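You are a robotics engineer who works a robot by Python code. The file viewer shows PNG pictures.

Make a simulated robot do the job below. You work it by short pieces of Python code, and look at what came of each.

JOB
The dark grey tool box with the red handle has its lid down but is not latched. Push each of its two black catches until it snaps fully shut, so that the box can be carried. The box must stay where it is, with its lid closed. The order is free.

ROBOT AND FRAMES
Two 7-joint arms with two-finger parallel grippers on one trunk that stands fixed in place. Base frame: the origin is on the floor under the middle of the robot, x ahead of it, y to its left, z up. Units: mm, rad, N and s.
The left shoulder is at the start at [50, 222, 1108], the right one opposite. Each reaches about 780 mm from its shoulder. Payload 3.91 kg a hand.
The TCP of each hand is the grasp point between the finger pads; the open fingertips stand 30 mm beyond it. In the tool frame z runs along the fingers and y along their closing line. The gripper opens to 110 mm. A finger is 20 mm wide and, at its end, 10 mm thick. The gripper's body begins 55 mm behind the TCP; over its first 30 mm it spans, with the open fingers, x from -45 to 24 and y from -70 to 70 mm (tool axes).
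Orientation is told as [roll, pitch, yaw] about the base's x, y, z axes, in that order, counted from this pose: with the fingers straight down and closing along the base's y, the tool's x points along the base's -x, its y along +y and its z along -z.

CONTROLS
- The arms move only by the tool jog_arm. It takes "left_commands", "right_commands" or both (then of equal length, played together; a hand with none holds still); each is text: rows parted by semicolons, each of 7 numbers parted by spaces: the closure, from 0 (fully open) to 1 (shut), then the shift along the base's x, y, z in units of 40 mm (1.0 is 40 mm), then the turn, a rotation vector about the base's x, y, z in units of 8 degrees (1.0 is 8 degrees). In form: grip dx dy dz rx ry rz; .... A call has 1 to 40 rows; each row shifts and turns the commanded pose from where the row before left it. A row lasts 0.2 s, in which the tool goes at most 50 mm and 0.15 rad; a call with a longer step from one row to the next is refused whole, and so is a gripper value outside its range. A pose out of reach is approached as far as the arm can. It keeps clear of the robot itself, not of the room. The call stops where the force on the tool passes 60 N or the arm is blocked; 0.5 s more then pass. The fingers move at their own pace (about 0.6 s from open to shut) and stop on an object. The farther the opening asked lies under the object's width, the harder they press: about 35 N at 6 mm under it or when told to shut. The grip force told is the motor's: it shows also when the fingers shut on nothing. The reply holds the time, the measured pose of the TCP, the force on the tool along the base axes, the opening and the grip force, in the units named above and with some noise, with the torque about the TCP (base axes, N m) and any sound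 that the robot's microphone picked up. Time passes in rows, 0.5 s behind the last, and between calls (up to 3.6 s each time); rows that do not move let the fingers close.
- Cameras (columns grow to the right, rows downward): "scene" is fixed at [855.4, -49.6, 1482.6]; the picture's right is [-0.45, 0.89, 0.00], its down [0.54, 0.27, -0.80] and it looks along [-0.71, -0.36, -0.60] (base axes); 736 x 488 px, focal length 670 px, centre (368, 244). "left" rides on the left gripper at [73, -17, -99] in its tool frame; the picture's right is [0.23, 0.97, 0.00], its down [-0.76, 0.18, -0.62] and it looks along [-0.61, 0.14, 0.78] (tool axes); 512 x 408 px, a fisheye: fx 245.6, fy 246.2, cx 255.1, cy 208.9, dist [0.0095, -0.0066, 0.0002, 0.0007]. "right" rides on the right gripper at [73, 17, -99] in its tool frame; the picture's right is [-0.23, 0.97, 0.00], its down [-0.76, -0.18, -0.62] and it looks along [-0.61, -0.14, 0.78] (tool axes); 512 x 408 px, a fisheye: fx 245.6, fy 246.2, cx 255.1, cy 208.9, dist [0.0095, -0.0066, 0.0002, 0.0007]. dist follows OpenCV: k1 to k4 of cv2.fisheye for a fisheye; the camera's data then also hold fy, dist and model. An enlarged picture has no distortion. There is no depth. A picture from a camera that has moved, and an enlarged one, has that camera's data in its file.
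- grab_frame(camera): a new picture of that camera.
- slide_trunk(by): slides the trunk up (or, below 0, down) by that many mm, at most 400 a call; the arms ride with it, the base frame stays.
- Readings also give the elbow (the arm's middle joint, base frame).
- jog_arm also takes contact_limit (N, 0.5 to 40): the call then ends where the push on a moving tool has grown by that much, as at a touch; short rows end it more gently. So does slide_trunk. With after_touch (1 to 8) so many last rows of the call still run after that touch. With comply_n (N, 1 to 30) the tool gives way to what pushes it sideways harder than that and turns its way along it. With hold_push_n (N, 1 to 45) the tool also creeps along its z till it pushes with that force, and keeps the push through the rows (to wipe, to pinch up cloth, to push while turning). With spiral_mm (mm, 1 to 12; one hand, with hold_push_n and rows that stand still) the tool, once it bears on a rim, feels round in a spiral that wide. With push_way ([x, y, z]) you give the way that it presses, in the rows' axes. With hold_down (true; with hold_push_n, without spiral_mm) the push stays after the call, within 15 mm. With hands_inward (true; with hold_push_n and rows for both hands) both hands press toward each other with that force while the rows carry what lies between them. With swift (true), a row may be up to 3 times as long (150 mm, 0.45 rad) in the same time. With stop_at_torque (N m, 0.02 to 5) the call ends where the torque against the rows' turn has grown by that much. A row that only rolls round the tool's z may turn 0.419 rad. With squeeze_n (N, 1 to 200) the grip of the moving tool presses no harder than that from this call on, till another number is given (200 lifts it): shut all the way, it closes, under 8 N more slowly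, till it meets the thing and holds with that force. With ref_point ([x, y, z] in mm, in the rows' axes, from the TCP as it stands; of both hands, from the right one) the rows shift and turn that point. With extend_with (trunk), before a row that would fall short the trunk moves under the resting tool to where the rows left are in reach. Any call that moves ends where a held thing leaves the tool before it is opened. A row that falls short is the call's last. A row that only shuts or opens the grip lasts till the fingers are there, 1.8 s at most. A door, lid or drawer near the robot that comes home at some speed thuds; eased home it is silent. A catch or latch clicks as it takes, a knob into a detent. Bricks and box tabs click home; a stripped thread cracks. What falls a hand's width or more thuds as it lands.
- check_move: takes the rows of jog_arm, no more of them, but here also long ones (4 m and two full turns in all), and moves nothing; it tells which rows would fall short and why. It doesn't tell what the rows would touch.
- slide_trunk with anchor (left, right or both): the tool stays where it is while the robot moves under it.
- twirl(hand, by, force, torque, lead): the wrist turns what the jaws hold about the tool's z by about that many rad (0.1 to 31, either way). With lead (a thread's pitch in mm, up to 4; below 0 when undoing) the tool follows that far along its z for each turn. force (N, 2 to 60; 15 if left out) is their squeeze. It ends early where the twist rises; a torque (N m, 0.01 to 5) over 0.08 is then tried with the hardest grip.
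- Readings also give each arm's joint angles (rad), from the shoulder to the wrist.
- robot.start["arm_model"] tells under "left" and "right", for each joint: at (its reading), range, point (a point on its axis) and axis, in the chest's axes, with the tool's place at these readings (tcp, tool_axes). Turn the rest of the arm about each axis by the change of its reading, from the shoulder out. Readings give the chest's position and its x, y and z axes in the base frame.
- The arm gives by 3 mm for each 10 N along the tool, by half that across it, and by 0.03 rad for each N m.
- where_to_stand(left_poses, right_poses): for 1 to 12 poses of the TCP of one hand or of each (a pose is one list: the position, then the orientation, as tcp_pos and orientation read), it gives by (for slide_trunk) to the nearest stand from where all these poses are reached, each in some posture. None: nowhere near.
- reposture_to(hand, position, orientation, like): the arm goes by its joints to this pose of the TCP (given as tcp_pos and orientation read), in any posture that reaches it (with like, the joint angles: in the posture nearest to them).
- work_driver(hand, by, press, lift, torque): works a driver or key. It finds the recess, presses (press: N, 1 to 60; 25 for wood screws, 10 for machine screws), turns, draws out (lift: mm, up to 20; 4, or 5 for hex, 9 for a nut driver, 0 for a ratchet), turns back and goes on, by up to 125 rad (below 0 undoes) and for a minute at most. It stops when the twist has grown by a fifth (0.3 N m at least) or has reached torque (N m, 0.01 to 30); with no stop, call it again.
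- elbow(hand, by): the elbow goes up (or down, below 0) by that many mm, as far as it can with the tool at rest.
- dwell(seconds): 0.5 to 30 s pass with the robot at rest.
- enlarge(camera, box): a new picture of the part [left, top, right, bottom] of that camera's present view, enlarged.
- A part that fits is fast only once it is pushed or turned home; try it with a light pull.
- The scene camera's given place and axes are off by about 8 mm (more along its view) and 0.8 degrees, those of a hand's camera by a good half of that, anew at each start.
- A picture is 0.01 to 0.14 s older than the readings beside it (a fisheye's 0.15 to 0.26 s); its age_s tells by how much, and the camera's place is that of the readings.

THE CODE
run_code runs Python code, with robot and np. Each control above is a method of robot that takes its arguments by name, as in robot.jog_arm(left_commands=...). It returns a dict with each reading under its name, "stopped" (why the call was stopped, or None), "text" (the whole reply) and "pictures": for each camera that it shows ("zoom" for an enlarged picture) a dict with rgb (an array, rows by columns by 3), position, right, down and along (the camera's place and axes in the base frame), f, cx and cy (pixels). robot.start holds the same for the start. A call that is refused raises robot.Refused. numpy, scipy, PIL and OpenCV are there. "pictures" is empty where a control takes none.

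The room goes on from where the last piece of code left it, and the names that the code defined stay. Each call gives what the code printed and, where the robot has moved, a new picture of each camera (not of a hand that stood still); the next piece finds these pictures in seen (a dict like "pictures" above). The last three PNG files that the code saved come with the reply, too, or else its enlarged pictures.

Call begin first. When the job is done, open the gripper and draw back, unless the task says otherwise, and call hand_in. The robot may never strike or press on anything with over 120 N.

Request:
begin()

```text
The code runs in /workdir/runs/start0.
time_s: 0.0
left_tcp_pos: [338.1, -42.6, 1040.6]
left_orientation: [0.0, -0.001, 0.002]
left_contact_force: [-0.7, 0.2, -0.6]
left_moment: [-0.01, 0.01, -0.01]
left_finger_gap: 109.7
left_grip_force: 0.2
left_joint angles: [1.881, 0.14, -1.477, 1.726, -1.244, 1.655, -1.525]
left_elbow: [332.1, 243.8, 1199.4]
right_tcp_pos: [228.3, -331.5, 1084.1]
right_orientation: [0.0, 0.0, 0.001]
right_contact_force: [-0.1, 0.2, -0.3]
right_moment: [-0.01, -0.06, -0.05]
right_finger_gap: 109.9
right_grip_force: 0.0
right_joint angles: [0.635, 1.794, 0.012, 2.33, -0.96, 1.89, -2.353]
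right_elbow: [27.1, -512.4, 1177.3]
trunk travel left (down, up): [-350.0, 132.0]
chest position: [-0.9, -1.0, 1107.7]
chest axes: [[1.0, 0.0, 0.0], [0.0, 1.0, 0.0], [0.0, 0.0, 1.0]]
at 0 s; pictures: scene, right, left
```

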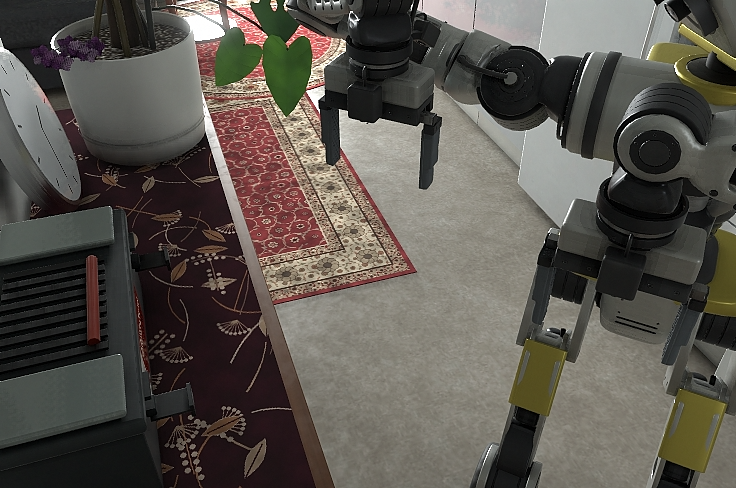

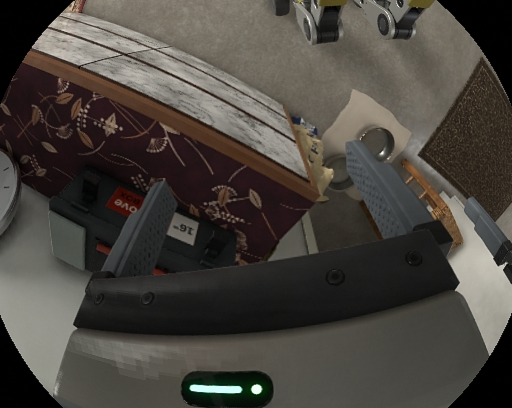

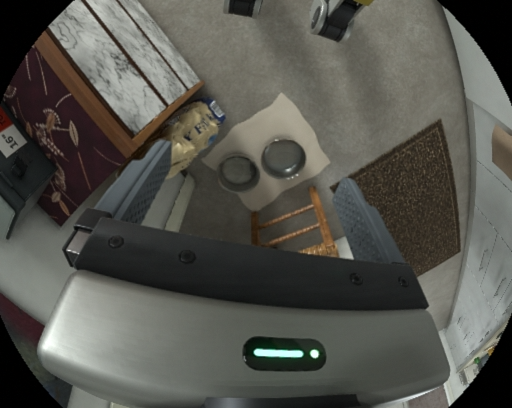

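```python
print(robot.start.keys())
for k,p in robot.start['pictures'].items():
    print(k,{a:b for a,b in p.items() if a!='rgb'})
print(robot.start['arm_model'])
from PIL import Image
r=robot.enlarge(camera='scene',box=[90,220,220,310]); Image.fromarray(r['pictures']['zoom']['rgb']).save('a.png')
print({a:b for a,b in r['pictures']['zoom'].items() if a!='rgb'}, r['pictures']['zoom']['rgb'].shape)
r=robot.enlarge(camera='scene',box=[100,350,230,440]); Image.fromarray(r['pictures']['zoom']['rgb']).save('b.png')
r=robot.enlarge(camera='right',box=[30,140,260,290]); Image.fromarray(r['pictures']['zoom']['rgb']).save('c.png')
```

```text
dict_keys(['stopped', 'text', 'time_s', 'left_tcp_pos', 'left_orientation', 'left_contact_force', 'left_moment', 'left_finger_gap', 'left_grip_force', 'left_joint angles', 'left_elbow', 'right_tcp_pos', 'right_orientation', 'right_contact_force', 'right_moment', 'right_finger_gap', 'right_grip_force', 'right_joint angles', 'right_elbow', 'trunk travel left (down, up)', 'chest position', 'chest axes', 'pictures', 'arm_model'])
scene {'position': array([ 855.4,  -49.6, 1482.6]), 'right': array([-0.4497,  0.8932,  0.    ]), 'down': array([ 0.5399,  0.2718, -0.7967]), 'along': array([-0.7116, -0.3582, -0.6044]), 'f': 670.4, 'cx': 368.0, 'cy': 244.0, 'age_s': 0.066}
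right {'position': array([ 155.4, -315. , 1182.4]), 'right': array([ 2.270e-01,  9.739e-01, -2.000e-04]), 'down': array([ 0.7611, -0.1772,  0.624 ]), 'along': array([ 0.6076, -0.1419, -0.7814]), 'f': 245.6, 'cx': 255.1, 'cy': 208.9, 'fy': 246.2, 'dist': array([ 0.0095, -0.0066,  0.0002,  0.0007]), 'model': 'fisheye', 'age_s': 0.239}
left {'position': array([ 264.7,  -59.3, 1139.6]), 'right': array([-2.268e-01,  9.739e-01, -5.000e-04]), 'down': array([0.7609, 0.1776, 0.6241]), 'along': array([ 0.6079,  0.1412, -0.7814]), 'f': 245.6, 'cx': 255.1, 'cy': 208.9, 'fy': 246.2, 'dist': array([ 0.0095, -0.0066,  0.0002,  0.0007]), 'model': 'fisheye', 'age_s': 0.23}
{'left': {'at': [1.88129, 0.13963, -1.47568, 1.72648, -1.24407, 1.65492, -1.52524], 'range': [[-1.15192, 2.96706], [-0.40143, 2.56563], [-2.56563, 2.56563], [0.03491, 2.51327], [-2.86234, 2.86234], [-2.00713, 2.00713], [-3.00197, 3.00197]], 'point': [[50.0, 157.8, 0.0], [50.0, 222.2, 0.0], [134.2, 234.7, 27.0], [332.7, 243.9, 92.7], [347.5, 151.9, 106.9], [338.8, -43.1, 123.3], [338.8, -43.1, 68.3]], 'axis': [[0.0, -1.0, 0.0], [-0.3055, 0.0, 0.9522], [-0.9429, -0.1391, -0.3026], [0.3167, -0.094, -0.9438], [0.0445, 0.9955, -0.0842], [0.999, -0.0447, -0.0003], [0.0003, 0.0003, 1.0]], 'slides': [False, False, False, False, False, False, False], 'tcp': [338.7, -43.1, -66.7], 'tool_axes': [[-1.0, -0.0009, 0.0003], [-0.0009, 1.0, -0.0003], [-0.0003, -0.0003, -1.0]]}, 'right': {'at': [0.63547, 1.79385, 0.01274, 2.33071, -0.95958, 1.89089, -2.35253], 'range': [[-1.15192, 2.96706], [-0.40143, 2.56563], [-2.56563, 2.56563], [0.03491, 2.51327], [-2.86234, 2.86234], [-2.00713, 2.00713], [-3.00197, 3.00197]], 'point': [[50.0, -157.8, 0.0], [50.0, -222.2, 0.0], [38.3, -309.3, 15.9], [26.9, -512.4, 65.1], [97.5, -464.4, 105.0], [228.4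, -332.4, 166.6], [228.5, -332.4, 111.6]], 'axis': [[0.0, -1.0, 0.0], [-0.8048, 0.0, -0.5936], [-0.1313, -0.9752, 0.1781], [-0.5891, 0.2212, 0.7772], [0.6684, 0.6738, 0.3149], [-0.7099, 0.7043, -0.0001], [0.0002, 0.0, -1.0]], 'slides': [False, False, False, False, False, False, False], 'tcp': [228.5, -332.4, -23.4], 'tool_axes': [[-1.0, -0.0003, -0.0002], [-0.0003, 1.0, 0.0], [0.0002, 0.0, -1.0]]}}
{'position': array([ 855.4,  -49.6, 1482.6]), 'right': array([-0.4497,  0.8932,  0.    ]), 'down': array([ 0.5399,  0.2718, -0.7967]), 'along': array([-0.7116, -0.3582, -0.6044]), 'f': 3635.0, 'cx': 1522.9, 'cy': 130.1, 'age_s': 0.066} (488, 736, 3)
at 0 s; pictures: a.png, b.png, c.png
```

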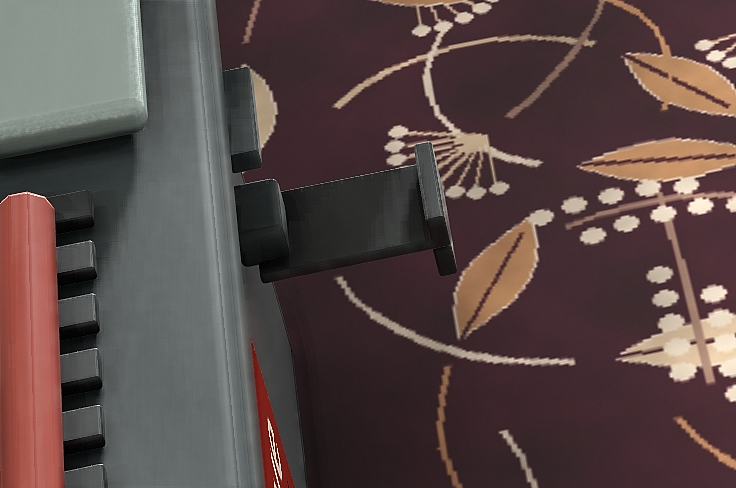

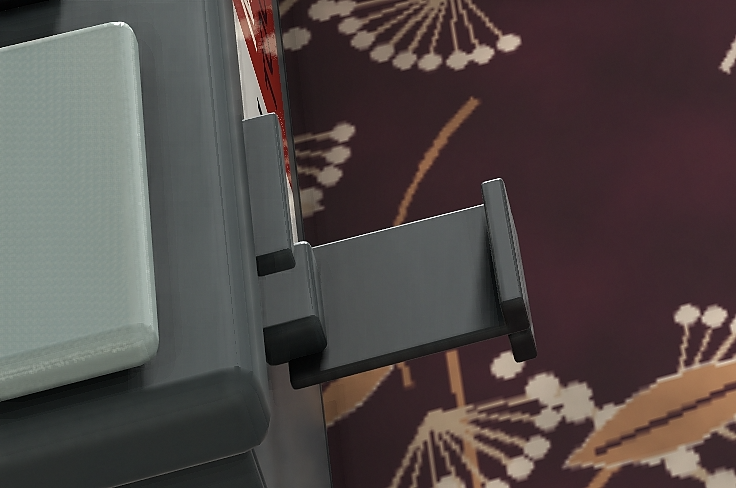

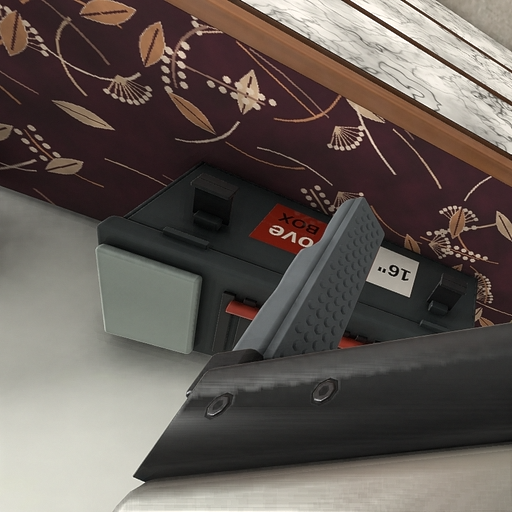

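```python
import cv2
from scipy.spatial.transform import Rotation as Rot
np.set_printoptions(precision=1,suppress=True)
def ray(p,u,v):
    if p.get('model')=='fisheye':
        K=np.array([[p['f'],0,p['cx']],[0,p['fy'],p['cy']],[0,0,1.]])
        x,y=cv2.fisheye.undistortPoints(np.array([[[u,v]]],float),K,np.array(p['dist'],float))[0,0]
    else:
        x=(u-p['cx'])/p['f'];y=(v-p['cy'])/p.get('fy',p['f'])
    d=np.array(p['along'])+x*np.array(p['right'])+y*np.array(p['down'])
    return np.array(p['position'],float),d/np.linalg.norm(d)
def tri(*rs):
    A=np.zeros((3,3));b=np.zeros(3)
    for o,d in rs:
        M=np.eye(3)-np.outer(d,d);A+=M;b+=M@o
    X=np.linalg.solve(A,b)
    return X,[round(float(np.linalg.norm(np.cross(X-o,d))),1) for o,d in rs]
def onz(r,z):
    o,d=r;return o+d*(z-o[2])/d[2]
def proj(p,X):
    q=np.array(X,float)-p['position'];c=np.array([q@p['right'],q@p['down'],q@p['along']])
    if p.get('model')=='fisheye':
        K=np.array([[p['f'],0,p['cx']],[0,p['fy'],p['cy']],[0,0,1.]])
        return cv2.fisheye.projectPoints(c.reshape(1,1,3),np.zeros(3),np.zeros(3),K,np.array(p['dist'],float))[0][0,0]
    return np.array([p['cx']+p['f']*c[0]/c[2],p['cy']+p.get('fy',p['f'])*c[1]/c[2]])
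def zoom(cam,box,name=None):
    p=robot.enlarge(camera=cam,box=box)['pictures']['zoom']
    if name: Image.fromarray(p['rgb']).save(name)
    return p
def gam(p,name,g=0.6):
    Image.fromarray((255*(p['rgb']/255.)**g).astype(np.uint8)).save(name)
sA=zoom('scene',[90,220,220,310]); sB=zoom('scene',[100,350,230,440])
rA=zoom('right',[60,155,120,215]); gam(rA,'a.png')
rB=zoom('right',[185,215,245,275]); gam(rB,'b.png')
s0=zoom('scene',[0,180,330,488]); gam(s0,'c.png')
```

```text
at 0 s; pictures: a.png, b.png, c.png
```

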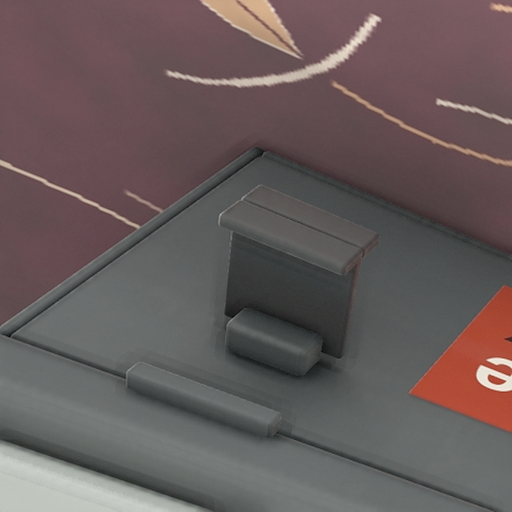

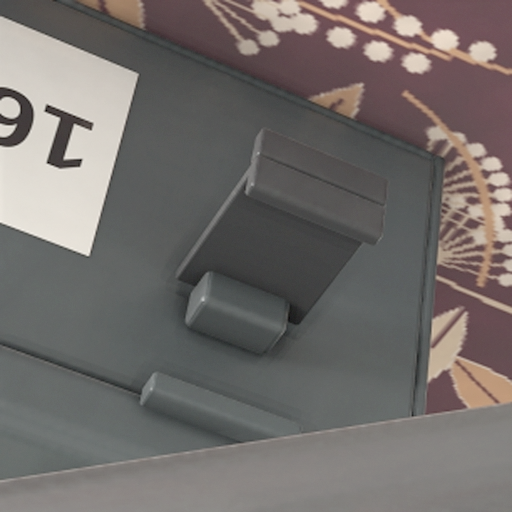

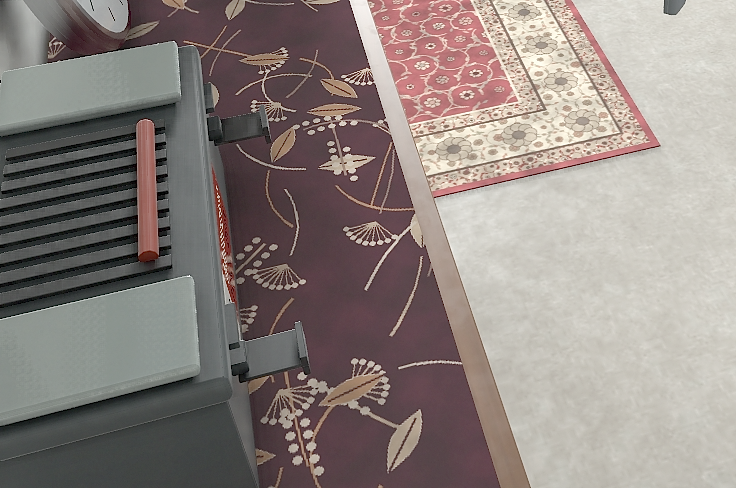

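```python
def T(n,*a):
    X,e=tri(*[ray(*x) for x in a]);print(n,X,e);return X
A1=T('A tip top -y',(sA,430,143),(rA,222,217))
A2=T('A tip top +y',(sA,443,218),(rA,347,268))
A3=T('A tip bot +y',(sA,456,271),(rA,378,237))
A4=T('A ledge top -y',(sA,248,68),(rA,130,372))
A5=T('A ledge top +y',(sA,260,148),(rA,272,422))
A6=T('A plate root +y',(sA,263,280),(rA,342,357))
B1=T('B tip top -y',(sB,501,180),(rB,249,187))
B2=T('B tip top +y',(sB,522,298),(rB,378,238))
B3=T('B tip bot +y',(sB,537,356),(rB,386,180))
B4=T('B ledge top -y',(sB,275,114),(rB,147,396))
B6=T('B plate root +y',(sB,292,385),(rB,297,323))
```

```text
A tip top -y [ 267.4 -683.1  853.1] [10.6, 10.6]
A tip top +y [ 292.6 -656.8  853.8] [10.5, 10.5]
A tip bot +y [ 292.1 -656.8  835. ] [10.4, 10.4]
A ledge top -y [ 296.2 -715.4  887.2] [10.3, 10.3]
A ledge top +y [ 323.3 -685.7  888.3] [10.6, 10.6]
A plate root +y [ 327.7 -692.3  844.6] [10.2, 10.2]
B tip top -y [ 465.6 -479.   854.3] [9.0, 9.0]
B tip top +y [ 489.9 -453.4  854.7] [9.2, 9.2]
B tip bot +y [ 489.4 -453.1  834.9] [9.5, 9.5]
B ledge top -y [ 495.4 -509.9  889.5] [8.5, 8.5]
B plate root +y [ 525.9 -488.   845.8] [9.4, 9.4]
at 0 s; pictures: none, as the robot has not moved
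```

```python
T('leaf',(sA,459,340),(rA,301,55));T('arc1',(sA,338,279),(rA,167,73));T('arc2',(sA,573,362),(rA,378,17))
S=robot.start['pictures']['scene'];R0=robot.start['pictures']['right']
for n,u,v in [('edge1',215,140),('edge2',335,488),('potbase',150,166),('potbase r',203,140),('clock',70,205)]:
    print(n,onz(ray(S,u,v),760))
for n,u,v in [('box corner',262,150)]:
    print(n,onz(ray(rA,u,v),760))
print(onz(ray(rB,442,157),760))
R00=np.diag([-1.,1,-1])
def ori(Rt): return Rot.from_matrix(Rt@R00.T).as_euler('xyz')
def Rtool(o): return Rot.from_euler('xyz',o).as_matrix()@R00
t=(B1-A1);t[2]=0;t/=np.linalg.norm(t);n=np.array([-t[1],t[0],0]);Z=np.array([0,0,1.]);print(t*100,n*100)
def mk(tilt,roll,yaw=0):
    nn=Rot.from_euler('z',yaw,degrees=True).apply(n)
    a=np.radians(tilt);z=-nn*np.cos(a)-Z*np.sin(a);x=-nn*np.sin(a)+Z*np.cos(a);y=np.cross(z,x)
    return np.c_[x,y,z]@Rot.from_euler('z',roll,degrees=True).as_matrix()
for tilt in (10,20,30,45):
  for roll in (0,90,-90,180):
    Rt=mk(tilt,roll);ps=[]
    for C in ((A1+A2)/2,(B1+B2)/2):
        for d in (n*100+Z*30,n*20-Z*30,-n*20+Z*40):
            ps.append(list(C+d)+list(ori(Rt)))
    print(tilt,roll,robot.where_to_stand(right_poses=ps)['text'])
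```

```text
leaf [ 248.5 -708.6  756.1] [11.4, 11.4]
arc1 [ 242.8 -762.2  755.9] [10.9, 10.9]
arc2 [ 242.2 -669.4  758.2] [11.4, 11.4]
edge1 [-185.7 -957.7  760. ]
edge2 [ 457.1 -294.6  760. ]
potbase [  -31.7 -1010.2   760. ]
potbase r [-173.6 -981.7  760. ]
clock [  152.1 -1048.    760. ]
box corner [ 274.7 -730.9  760. ]
[ 548.9 -451.2  760. ]
[69.7 71.7  0. ] [-71.7  69.7   0. ]
10 0 by: 0.0
10 90 by: 0.0
10 -90 by: 0.0
10 180 by: 0.0
20 0 by: 0.0
20 90 by: 0.0
20 -90 by: 0.0
20 180 by: 0.0
30 0 by: 0.0
30 90 by: 0.0
30 -90 by: 0.0
30 180 by: 0.0
45 0 by: 0.0
45 90 by: 0.0
45 -90 by: 0.0
45 180 by: 0.0
at 0 s; pictures: scene
```

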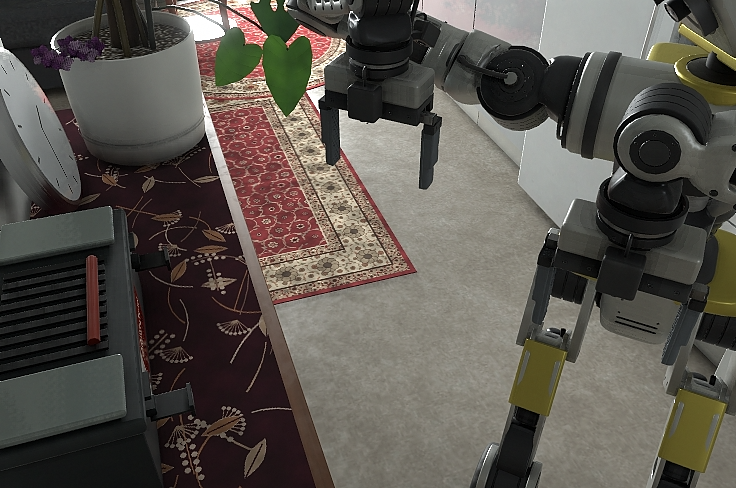

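```python
np.set_printoptions(precision=2,suppress=True)
cur=dict(robot.start)
def upd(r):
    for k,v in r.items():
        if k not in('pictures',): cur[k]=v
    return r
def rows_to(P,Rt,g,h='right',step=25,astep=0.1,P0=None,Rs=None):
    P0=np.array(cur[h+'_tcp_pos']) if P0 is None else P0
    Rs=Rtool(cur[h+'_orientation']) if Rs is None else Rs
    d=np.array(P)-P0; rv=Rot.from_matrix(Rt@Rs.T).as_rotvec()
    N=int(max(1,np.ceil(np.linalg.norm(d)/step),np.ceil(np.linalg.norm(rv)/astep)))
    return [[g,*(d/N/40),*(np.degrees(rv)/N/8)] for _ in range(N)]
def txt(rows): return '; '.join(' '.join('%.5f'%x for x in r) for r in rows)
def show(r,h='right'):
    print('t',r['time_s'],'stop',r['stopped'],'P',r[h+'_tcp_pos'],'o',r[h+'_orientation'],'F',r[h+'_contact_force'],'M',r[h+'_moment'],'gap',r[h+'_finger_gap'],'q',r[h+'_joint angles'],'el',r[h+'_elbow'])
    for l in r['text'].split('\n'):
        if 'sound' in l.lower() or 'click' in l.lower() or 'heard' in l.lower(): print('   ',l)
def go(P,Rt,g,h='right',step=25,astep=0.1,**k):
    r=upd(robot.jog_arm(**{h+'_commands':txt(rows_to(P,Rt,g,h,step,astep))},**k));show(r,h);return r
CA=(A1+A2)/2;CB=(B1+B2)/2;CM=(CA+CB)/2
for roll in (180,90,-90,0):
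    print(roll,robot.check_move(right_commands=txt(rows_to(CM+n*170+Z*110,mk(35,roll),0,astep=0.14)))['text'])
```

```text
180 right hand would fall short: row 3, 4, 5, 6, 7, 8, 9 (row 3: joint 4 at its end (1 is at the shoulder); short by 5.0 mm and 0.035 rad; the last pose is in reach with the trunk moved by -200.0 mm; with extend_with the robot looks for a place from which the rows are in reach)
90 right hand would fall short: row 4, 5, 6, 7, 8, 9 (row 4: joint 4 at its end (1 is at the shoulder); short by 19.0 mm and 0.14 rad; the last pose is in reach with the trunk moved by -200.0 mm; with extend_with the robot looks for a place from which the rows are in reach)
-90 right hand would fall short: row 7, 8, 9, 10, 11, 12, 13, 14, 15, 16, 17, 18 (row 7: joint 4 at its end (1 is at the shoulder); short by 5.0 mm and 0.07 rad; the last pose is in reach with the trunk moved by -200.0 mm; with extend_with the robot looks for a place from which the rows are in reach)
0 right hand would fall short: row 7, 8, 9, 10, 11, 12, 13, 14, 15, 16, 17, 18 (row 7: joint 6, 7 at its end (1 is at the shoulder); short by 11.0 mm and 0.14 rad; the last pose is in reach with the trunk moved by -200.0 mm; with extend_with the robot looks for a place from which the rows are in reach)
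at 0 s; pictures: scene
```

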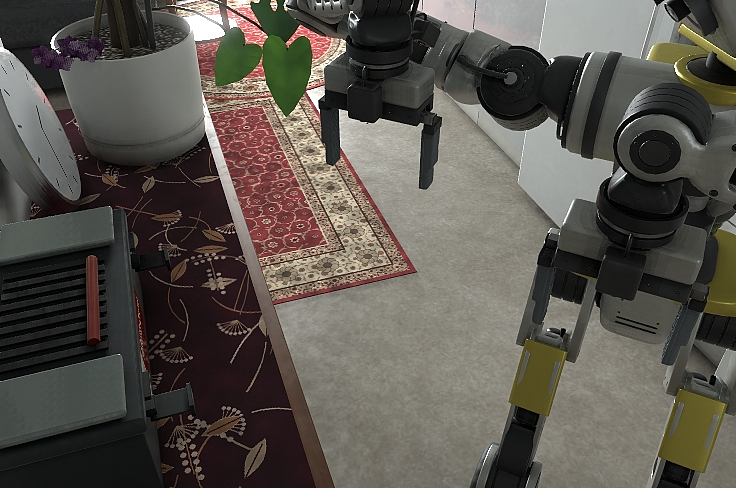

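```python
P=CM+n*90+Z*110;Rt=mk(60,180)
c=robot.check_move(right_commands=txt(rows_to(P,Rt,0)))['text'];print(c)
if 'fall short' not in c: r=go(P,Rt,0)
```

```text
every row is in reach
t 2.5 stop None P [314.0, -506.1, 961.8] o [-0.002, -0.518, -0.77] F [0.9, -0.4, 0.1] M [-0.03, 0.0, -0.01] gap 109.9 q [0.864, 2.016, -0.995, 2.227, -1.892, 1.114, -1.92] el [-29.7, -498.5, 1191.9]
at 2 s; pictures: scene, right
```

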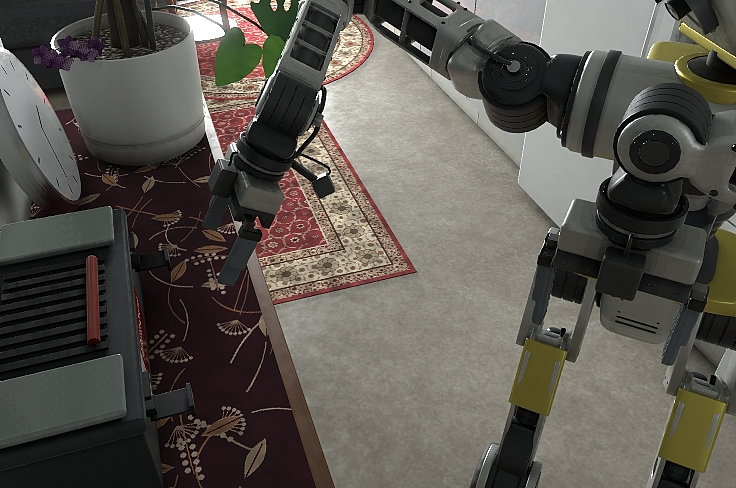

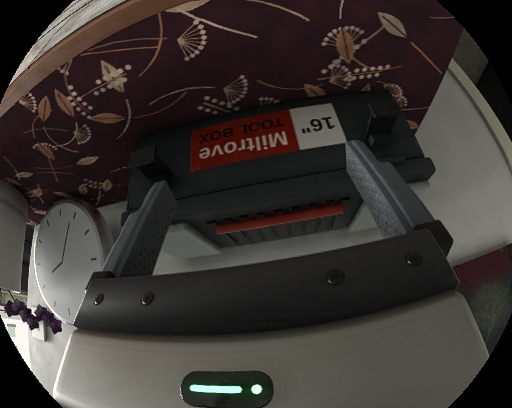

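```python
v1=seen['right'];s1=seen['scene']
r1A=zoom('right',[120,135,180,195]); gam(r1A,'a.png',.5)
r1B=zoom('right',[355,100,415,160]); gam(r1B,'b.png',.5)
s1h=zoom('scene',[170,140,350,300]); gam(s1h,'c.png')
```

```text
at 2 s; pictures: a.png, b.png, c.png
```

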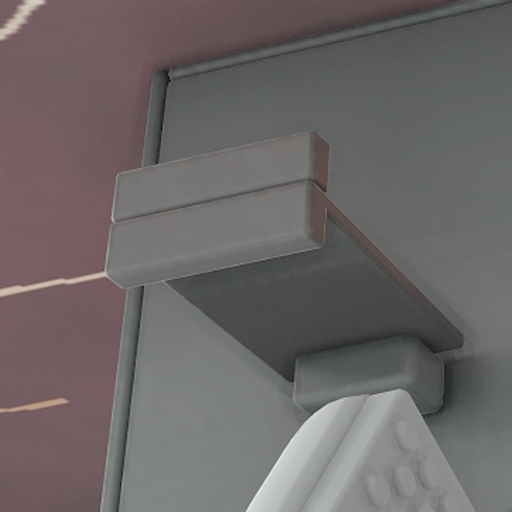

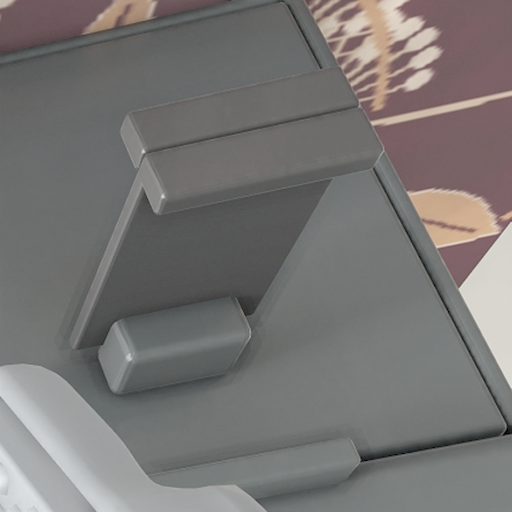

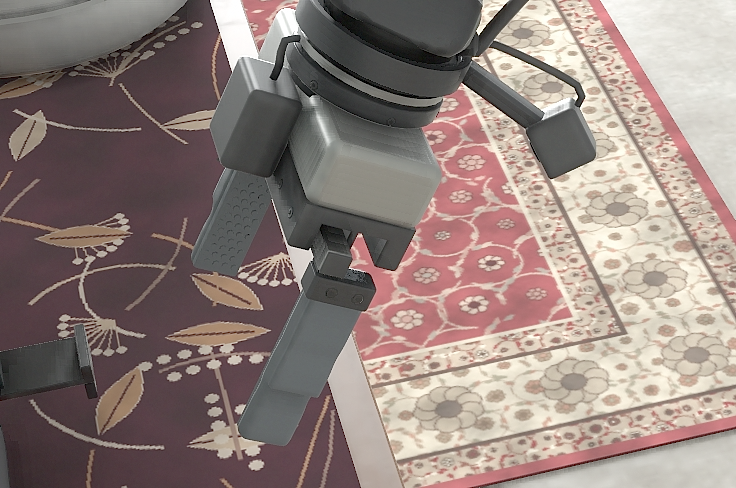

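```python
def TN(nm,*a):
    X,e=tri(*[ray(*x) for x in a]);print(nm,X,'t,n,z',np.array([X@t,X@n,X[2]]),e);return X
a1=TN('A top -y',(rA,222,217),(r1A,106,274))
a2=TN('A top +y',(rA,347,268),(r1A,309,240))
a3=TN('A bot +y',(rA,378,237),(r1A,313,131))
a4=TN('A bot -y',(rA,261,185),(r1A,117,174))
a5=TN('A root +y',(rA,342,357),(r1A,462,347))
a6=TN('box corner',(rA,262,150),(r1A,168,70))
b1=TN('B top -y',(rB,249,187),(r1B,162,204))
b2=TN('B top +y',(rB,378,238),(r1B,383,152))
b3=TN('B bot +y',(rB,386,180),(r1B,340,69))
b4=TN('B bot -y',(rB,263,130),(r1B,131,114))
b5=TN('B root -y',(rB,178,279),(r1B,80,348))
b6=TN('B blk -y top',(rB,200,304),(r1B,129,360))
P=np.array(cur['right_tcp_pos']);Rt=Rtool(cur['right_orientation'])
for sy in(-1,1):
  for sx in(-1,1):
    X=P+Rt@np.array([10*sx,55*sy,30]);X2=P+Rt@np.array([10*sx,65*sy,30]);print(sx,sy,proj(v1,X),proj(r1A,X),proj(s1h,X),proj(s1h,X2))
```

```text
A top -y [ 262.7  -661.53  858.28] t,n,z [-291.6  -649.31  858.28] [0.7, 0.7]
A top +y [ 285.8  -633.    862.65] t,n,z [-255.04 -646.01  862.65] [0.2, 0.2]
A bot +y [ 286.37 -636.67  840.52] t,n,z [-257.27 -648.97  840.52] [0.7, 0.7]
A bot -y [ 262.3  -661.51  839.34] t,n,z [-291.86 -649.01  839.34] [0.4, 0.4]
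A root +y [ 318.14 -665.29  855.53] t,n,z [-255.67 -691.71  855.53] [0.6, 0.6]
box corner [ 273.2  -725.53  765.49] t,n,z [-330.2  -701.42  765.49] [0.0, 0.0]
B top -y [ 470.97 -476.16  844.24] t,n,z [ -13.52 -669.6   844.24] [2.1, 2.1]
B top +y [ 496.8  -450.03  843.6 ] t,n,z [  23.22 -669.92  843.6 ] [1.9, 1.9]
B bot +y [ 497.29 -449.94  822.67] t,n,z [  23.63 -670.21  822.67] [2.3, 2.3]
B bot -y [ 472.81 -475.89  821.78] t,n,z [ -12.05 -670.73  821.78] [1.9, 1.9]
B root -y [ 504.45 -509.14  838.53] t,n,z [ -13.85 -716.59  838.53] [2.4, 2.4]
B blk -y top [ 507.45 -502.51  845.86] t,n,z [  -7.01 -714.13  845.86] [2.1, 2.1]
-1 -1 [178.89 202.38] [504.43 537.72] [238.6  291.43] [235.08 278.9 ]
1 -1 [166.91 178.1 ] [413.3  369.98] [280.24 301.57] [276.42 289.1 ]
-1 1 [343.47 170.52] [1632.24  317.06] [281.63 444.22] [285.97 459.64]
1 1 [342.12 141.58] [1632.91  109.7 ] [326.83 453.45] [331.53 468.75]
at 2 s; pictures: none, as the robot has not moved
```

```python
P=CB+n*75+Z*45;Rt=mk(35,180)
c=robot.check_move(right_commands=txt(rows_to(P,Rt,0)))['text'];print(c)
if 'fall short' not in c:
    r=go(P,Rt,0)
    v2=robot.grab_frame(camera='right')['pictures']['right'];u=proj(v2,CB-n*20);print(u)
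    r2B=zoom('right',[int(u[0]-50),int(u[1]-50),int(u[0]+50),int(u[1]+50)]);gam(r2B,'a.png',.5)
    pose2=(np.array(cur['right_tcp_pos']),Rtool(cur['right_orientation']))
```

```text
every row is in reach
t 4.4 stop None P [423.8, -414.4, 903.4] o [0.007, -0.963, -0.776] F [0.1, -1.0, -0.1] M [-0.02, 0.01, 0.0] gap 109.9 q [0.714, 1.351, -1.033, 2.239, -2.855, 1.543, -1.424] el [109.6, -510.0, 1053.7]
[260.08 147.27]
at 4 s; pictures: scene, right, a.png
```

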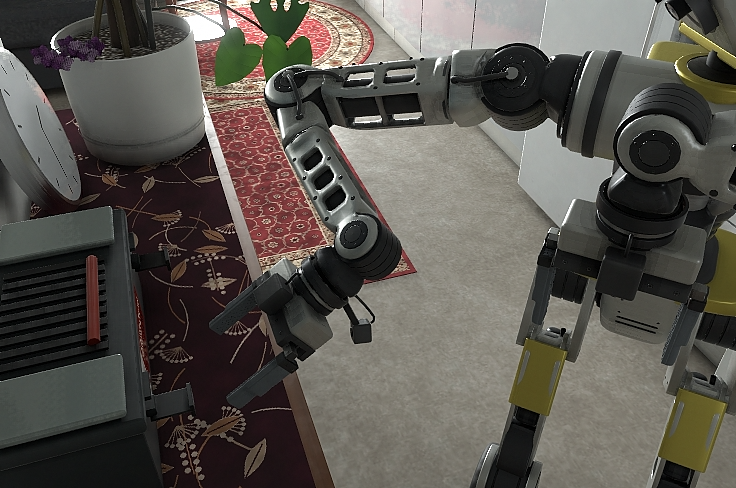

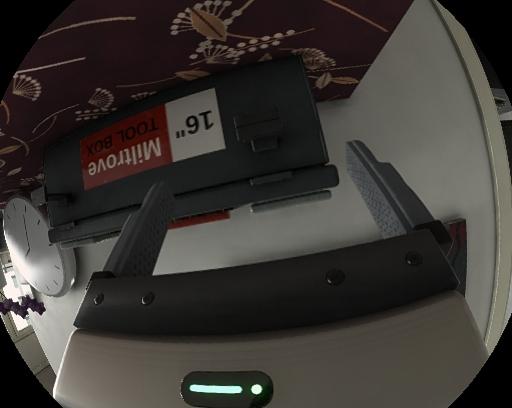

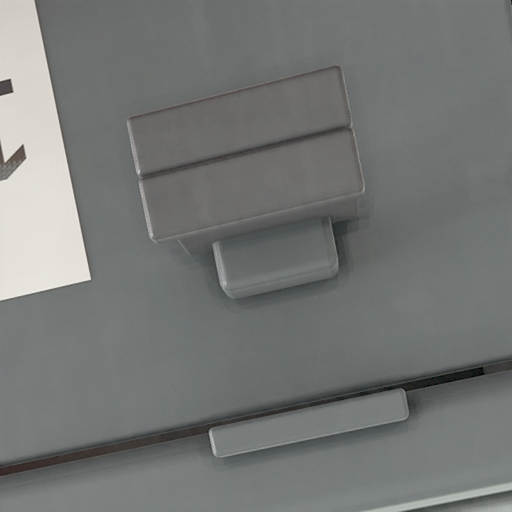

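```python
s2h=zoom('scene',[190,270,340,420]); gam(s2h,'b.png')
P=CA+n*75+Z*45;Rt=mk(35,180)
c=robot.check_move(right_commands=txt(rows_to(P,Rt,0)))['text'];print(c)
if 'fall short' not in c:
    r=go(P,Rt,0)
    v3=robot.grab_frame(camera='right')['pictures']['right'];u=proj(v3,CA-n*20);print(u)
    r3A=zoom('right',[int(u[0]-50),int(u[1]-50),int(u[0]+50),int(u[1]+50)]);gam(r3A,'a.png',.5)
    pose3=(np.array(cur['right_tcp_pos']),Rtool(cur['right_orientation']))
    s3h=zoom('scene',[130,130,330,300]); gam(s3h,'c.png')
```

```text
right hand would fall short: row 5, 6, 7, 8, 9 (row 5: joint 5 at its end (1 is at the shoulder); short by 23.0 mm and 0.0 rad; another posture of the arm reaches the last pose; with extend_with the robot looks for a place from which the rows are in reach)
at 4 s; pictures: scene, b.png
```

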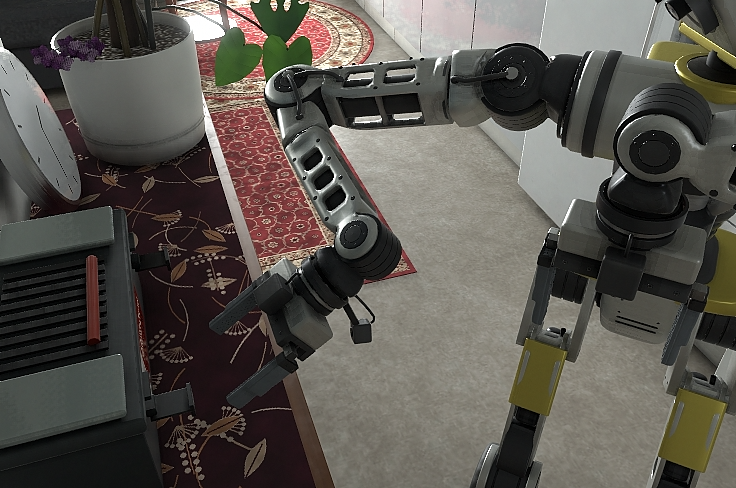

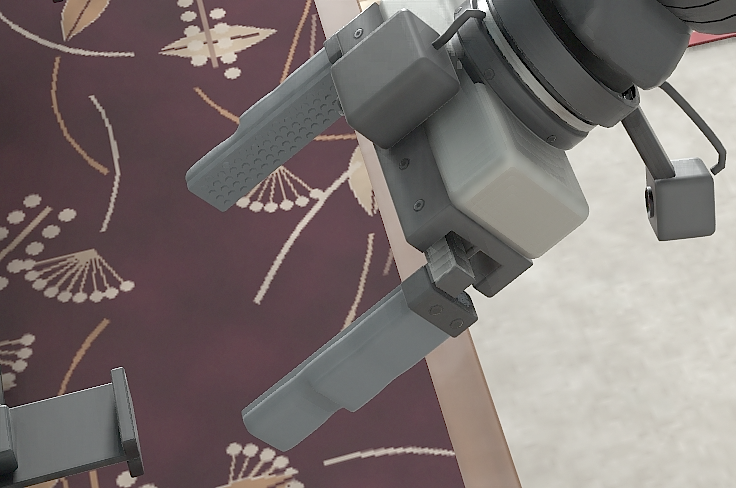

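```python
from scipy.optimize import least_squares
AM=robot.start['arm_model']
def fk(q,h='right',chest=None):
    m=AM[h];R=np.eye(3);p=np.zeros(3);pts=[]
    ch=np.array(cur['chest position']) if chest is None else chest
    for i in range(7):
        a=np.array(m['axis'][i]);o=np.array(m['point'][i]);pts.append(R@o+p+ch)
        Ri=Rot.from_rotvec(a/np.linalg.norm(a)*(q[i]-m['at'][i])).as_matrix()
        p=p+R@(o-Ri@o);R=R@Ri
    return R@np.array(m['tcp'])+p+ch,R@np.array(m['tool_axes']).T,pts
print(fk(cur['right_joint angles'])[0],cur['right_tcp_pos'],cur['chest position'])
def ik(P,Rt,q0,h='right',w=3,chest=None):
    lo,hi=np.array(AM[h]['range']).T
    def f(q):
        p,R,_=fk(q,h,chest);m=(2*q-lo-hi)/(hi-lo)
        return np.r_[p-P,200*Rot.from_matrix(R@Rt.T).as_rotvec(),w*m**4,0.3*(q-q0)]
    s=least_squares(f,np.clip(q0,lo+.01,hi-.01),bounds=(lo,hi),max_nfev=60);return s.x,np.linalg.norm(s.fun[:6]),min((s.x-lo).min(),(hi-s.x).min())
qc=np.array(cur['right_joint angles'])
for tilt in (20,35):
 for q0 in (np.array([.7,1.35,-1,2.2,.29,-1.54,1.72]),np.array([.5,.6,-.3,1.8,0,-1.2,1.7]),np.array([.8,1.9,-1,2,-2.2,1.2,-1.7])):
  for nm,C in (('A',CA),('B',CB)):
    for d in (n*60+Z*20,-n*15+Z*55):
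        q,e,mg=ik(C+d,mk(tilt,180),q0);print(tilt,nm,q,round(e,1),round(mg,2),fk(q)[2][3])
  print()
```

```text
[ 423.47 -413.68  902.13] [423.8, -414.4, 903.4] [0.0, 0.3, 1109.7]
20 A [ 1.1   2.09 -2.03  2.06 -0.64 -0.82  2.46] 0.0 0.45 [ -72.9  -488.61 1162.13]
20 A [ 1.24  2.04 -1.88  1.88 -0.36 -0.59  2.18] 0.0 0.52 [ -63.25 -495.9  1142.7 ]
20 B [ 0.07  1.06 -0.47  2.13 -0.29 -1.48  1.56] 0.1 0.38 [  78.88 -476.49  956.93]
20 B [ 0.31  1.15 -0.53  1.95 -0.09 -1.33  1.51] 0.0 0.57 [ 106.58 -488.8   989.07]

20 A [-0.38  0.16  1.14  2.06  0.63 -0.78 -0.17] 0.0 0.45 [ -50.94 -286.25  836.47]
20 A [-0.22  0.4   1.09  1.88  0.55 -0.87 -0.1 ] 0.0 0.63 [  -0.4  -354.25  847.15]
20 B [-0.1   0.66 -0.1   2.13 -0.44 -1.33  1.16] 0.0 0.38 [  45.57 -403.72  873.25]
20 B [ 0.1   0.69 -0.02  1.95 -0.27 -1.24  1.01] 0.0 0.57 [  93.06 -411.48  883.44]

20 A [ 2.1   2.57 -2.19  2.04 -2.86  0.49 -2.28] 14.9 0.0 [-152.17 -397.66  978.45]
20 A [ 2.25  2.38 -2.2   1.88 -2.84  0.56 -2.29] 0.2 0.02 [-101.16 -438.95  971.76]
20 B [ 1.87  1.02 -2.57  2.11 -2.86  1.59 -0.81] 21.1 0.0 [ 212.2  -470.12 1142.38]
20 B [ 2.01  1.12 -2.57  1.93 -2.86  1.32 -1.01] 13.2 0.0 [ 182.35 -485.74 1152.84]

35 A [ 1.02  2.16 -1.82  2.07 -0.12 -0.54  2.06] 0.0 0.41 [ -79.07 -480.8  1182.48]
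35 A [ 0.94  2.05 -1.57  1.85  0.3  -0.43  1.72] 0.0 0.52 [ -46.7  -495.21 1179.98]
35 B [ 0.72  1.33 -1.11  2.14  0.24 -1.46  1.74] 0.0 0.37 [ 115.97 -506.27 1048.3 ]
35 B [ 0.88  1.32 -1.09  1.92  0.38 -1.31  1.54] 0.0 0.6 [ 126.38 -505.76 1058.92]

35 A [-0.34  0.29  1.16  2.07  0.57 -1.18 -0.07] 0.0 0.44 [ -35.61 -324.92  843.16]
35 A [-0.26  0.57  1.06  1.85  0.56 -1.19  0.05] 0.0 0.66 [  -1.86 -398.32  874.81]
35 B [ 0.33  1.23 -0.64  2.14  0.18 -1.49  1.59] 0.0 0.37 [ 100.79 -498.25 1009.5 ]
35 B [ 0.63  1.27 -0.78  1.92  0.34 -1.34  1.46] 0.0 0.6 [ 121.53 -501.73 1035.1 ]

35 A [ 1.78  2.36 -2.09  2.07 -2.73  0.62 -2.06] 0.1 0.13 [-142.67 -443.73 1058.16]
35 A [ 1.57  2.1  -1.88  1.85 -2.54  0.57 -2.01] 0.1 0.32 [ -83.36 -488.68 1104.06]
35 B [ 1.29  1.35 -1.74  2.15 -2.85  1.43 -1.27] 0.1 0.01 [ 131.45 -507.64 1083.11]
35 B [ 1.37  1.34 -1.65  1.92 -2.71  1.26 -1.48] 0.1 0.15 [ 134.45 -507.38 1090.83]
at 4 s; pictures: none, as the robot has not moved
```

```python
P=CM+n*40+Z*250;Rt=mk(35,180)
Pm=CB+n*75+Z*150
c=robot.check_move(right_commands=txt(rows_to(Pm,Rt,0)+rows_to(P,Rt,0,P0=Pm,Rs=Rt)))['text'];print(c)
for P in (CM+n*40+Z*250,CB+n*40+Z*250,CB+n*75+Z*200,CM+Z*260):
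    qa,e,mg=ik(P,Rt,qc);print(P,qa,e,mg)
    qb,e,mg=ik(P,Rt,qa+np.array([0,0,0,0,np.pi,-2*qa[5],np.pi]));print(qb,e,mg)
    print(np.array([fk(qa+(qb-qa)*s)[0] for s in np.linspace(0,1,7)]).round())
```

```text
every row is in reach
[ 350.16 -540.23 1104.  ] [ 0.94  2.06 -0.74  2.2  -2.08  1.17 -1.92] 0.026093481356957174 0.30933798006683544
[ 1.06  2.   -0.81  2.2   1.04 -1.24  1.18] 0.020942170379669126 0.30990924832564204
[[ 350. -540. 1104.]
 [ 388. -437. 1096.]
 [ 409. -371. 1156.]
 [ 421. -383. 1231.]
 [ 422. -456. 1254.]
 [ 402. -527. 1200.]
 [ 350. -540. 1104.]]
[ 449.04 -438.35 1104.52] [ 2.01  1.37 -1.67  2.11 -2.29  1.68 -1.78] 0.03625458810671239 0.3301539372021607
[ 1.97  1.37 -1.63  2.11  0.85 -1.68  1.35] 0.033774771943503784 0.32410623061315147
[[ 449. -438. 1105.]
 [ 473. -302. 1083.]
 [ 462. -199. 1154.]
 [ 470. -202. 1259.]
 [ 506. -295. 1294.]
 [ 516. -395. 1220.]
 [ 449. -438. 1105.]]
[ 423.93 -413.97 1054.52] [ 1.85  1.41 -1.66  2.28 -2.38  1.7  -1.62] 0.058793746249828964 0.23104321833978192
[ 1.81  1.41 -1.61  2.28  0.76 -1.71  1.51] 0.04973224387861338 0.23177528205499964
[[ 424. -414. 1055.]
 [ 432. -277. 1019.]
 [ 416. -169. 1082.]
 [ 433. -161. 1187.]
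 [ 482. -247. 1227.]
 [ 496. -353. 1160.]
 [ 424. -414. 1055.]]
[ 378.86 -568.09 1114.  ] [ 0.73  2.03 -0.59  2.04 -2.04  1.09 -1.97] 0.010144203602156928 0.47609451083424936
[ 0.88  1.94 -0.67  2.04  1.06 -1.18  1.12] 0.006270972403620589 0.47669845815651213
[[ 379. -568. 1114.]
 [ 420. -471. 1110.]
 [ 443. -413. 1171.]
 [ 453. -429. 1242.]
 [ 449. -498. 1261.]
 [ 426. -562. 1207.]
 [ 379. -568. 1114.]]
at 4 s; pictures: scene
```

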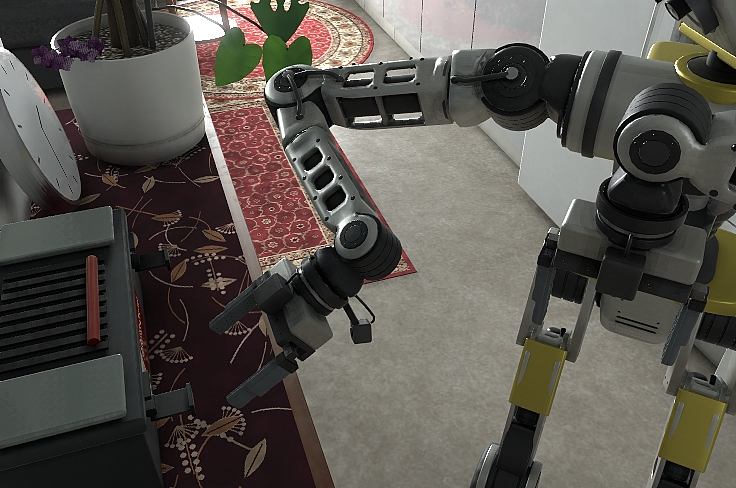

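```python
Rt=mk(35,180);Pm=CB+n*75+Z*150
r=go(Pm,Rt,0)
W=CM+n*40+Z*250-Rt[:,2]*190
Rf=mk(30,180,35);Pf=W+Rf[:,2]*190;print(Pf)
c=robot.check_move(right_commands=txt(rows_to(Pf,Rf,0)))['text'];print(c)
if 'fall short' not in c:
    r=go(Pf,Rf,0)
    qa=np.array(cur['right_joint angles'])
    qb,e,mg=ik(Pf,Rf,qa+np.array([0,0,0,0,np.pi,-2*qa[5],np.pi]));print(qb,e,mg)
    print(np.array([fk(qa+(qb-qa)*s)[0] for s in np.linspace(0,1,7)]).round())
```

```text
t 5.9 stop None P [425.2, -412.5, 1002.3] o [-0.005, -0.958, -0.765] F [0.5, 0.7, 0.1] M [0.0, 0.03, 0.0] gap 109.9 q [0.916, 1.379, -0.86, 2.302, -2.581, 1.707, -1.634] el [117.0, -508.5, 1077.4]
[ 400.95 -457.99 1117.98]
every row is in reach
t 7.7 stop None P [400.5, -459.3, 1118.2] o [0.001, -1.051, -0.164] F [-0.1, 0.0, 0.2] M [0.02, 0.0, 0.03] gap 109.9 q [1.115, 1.984, -0.845, 2.206, -1.833, 0.794, -2.456] el [-37.2, -499.3, 1168.9]
[ 1.38  1.91 -1.02  2.2   1.29 -0.92  0.63] 0.020816349172736108 0.3090831065063
[[ 401. -459. 1118.]
 [ 409. -383. 1146.]
 [ 411. -355. 1207.]
 [ 416. -383. 1255.]
 [ 423. -437. 1253.]
 [ 423. -472. 1197.]
 [ 401. -458. 1118.]]
at 8 s; pictures: scene, right
```

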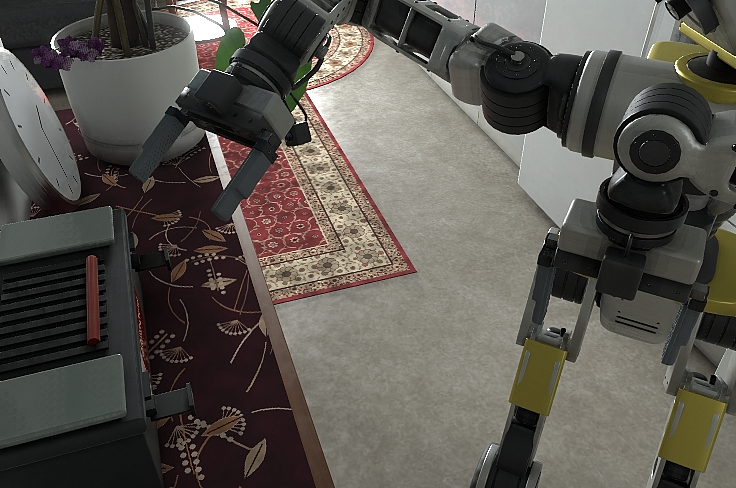

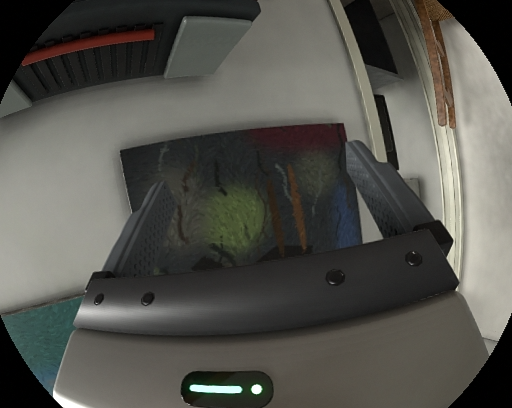

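```python
s4h=zoom('scene',[110,70,310,240]); gam(s4h,'c.png');pose4=(np.array(cur['right_tcp_pos']),Rtool(cur['right_orientation']))
r=upd(robot.reposture_to(hand='right',position=list(map(float,Pf)),orientation=list(map(float,ori(Rf))),like=list(map(float,qb))));show(r)
Rt=mk(35,180);Pm=CM+n*60+Z*160;P=CA+n*75+Z*45
c=robot.check_move(right_commands=txt(rows_to(Pm,Rt,0)+rows_to(P,Rt,0,P0=Pm,Rs=Rt)))['text'];print(c)
```

```text
t 12.2 stop None P [401.7, -458.4, 1117.5] o [0.004, -1.047, -0.16] F [0.7, 0.2, -0.3] M [0.01, 0.02, 0.04] gap 109.9 q [1.319, 1.925, -0.988, 2.204, 1.292, -0.885, 0.642] el [-32.8, -506.8, 1143.0]
every row is in reach
at 12 s; pictures: scene, c.png
```

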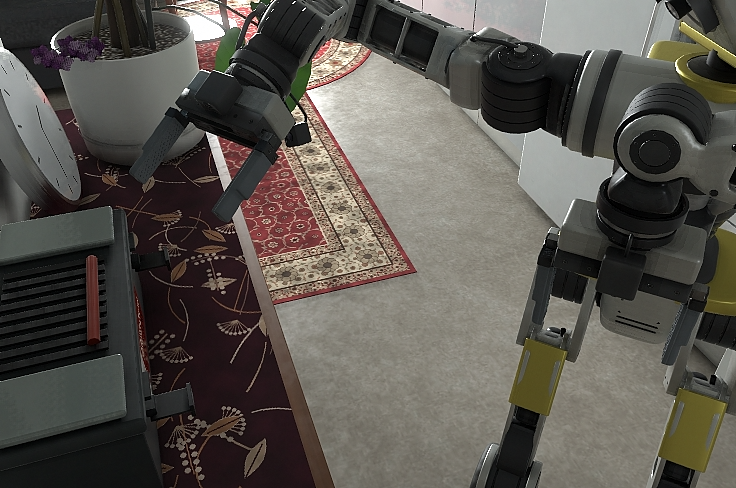

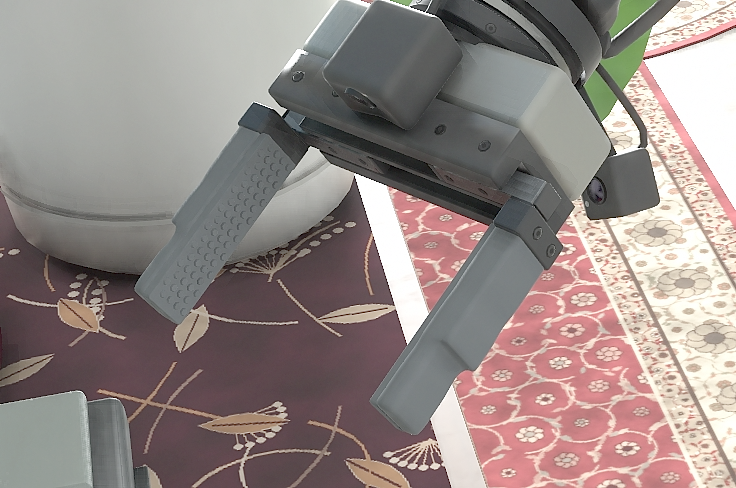

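```python
r=go(Pm,Rt,0);r=go(P,Rt,0)
v3=robot.grab_frame(camera='right')['pictures']['right'];u=proj(v3,CA-n*20);print(u)
r3A=zoom('right',[int(u[0]-50),int(u[1]-50),int(u[0]+50),int(u[1]+50)]);gam(r3A,'a.png',.5)
pose3=(np.array(cur['right_tcp_pos']),Rtool(cur['right_orientation']))
s3h=zoom('scene',[130,160,290,300]); gam(s3h,'c.png')
```

```text
t 14.0 stop None P [334.9, -525.3, 1013.2] o [-0.002, -0.959, -0.773] F [0.3, -0.4, 0.5] M [0.0, -0.04, -0.02] gap 109.9 q [1.216, 2.014, -1.248, 2.356, 0.73, -1.157, 1.4] el [-51.6, -498.5, 1151.5]
t 16.1 stop None P [226.6, -620.0, 898.5] o [-0.002, -0.959, -0.771] F [-0.2, 0.1, 0.0] M [0.0, -0.05, 0.02] gap 109.9 q [1.321, 2.311, -1.866, 2.159, 0.25, -0.546, 1.527] el [-131.0, -450.5, 1144.8]
[261.2  148.13]
at 16 s; pictures: scene, right, a.png, c.png
```

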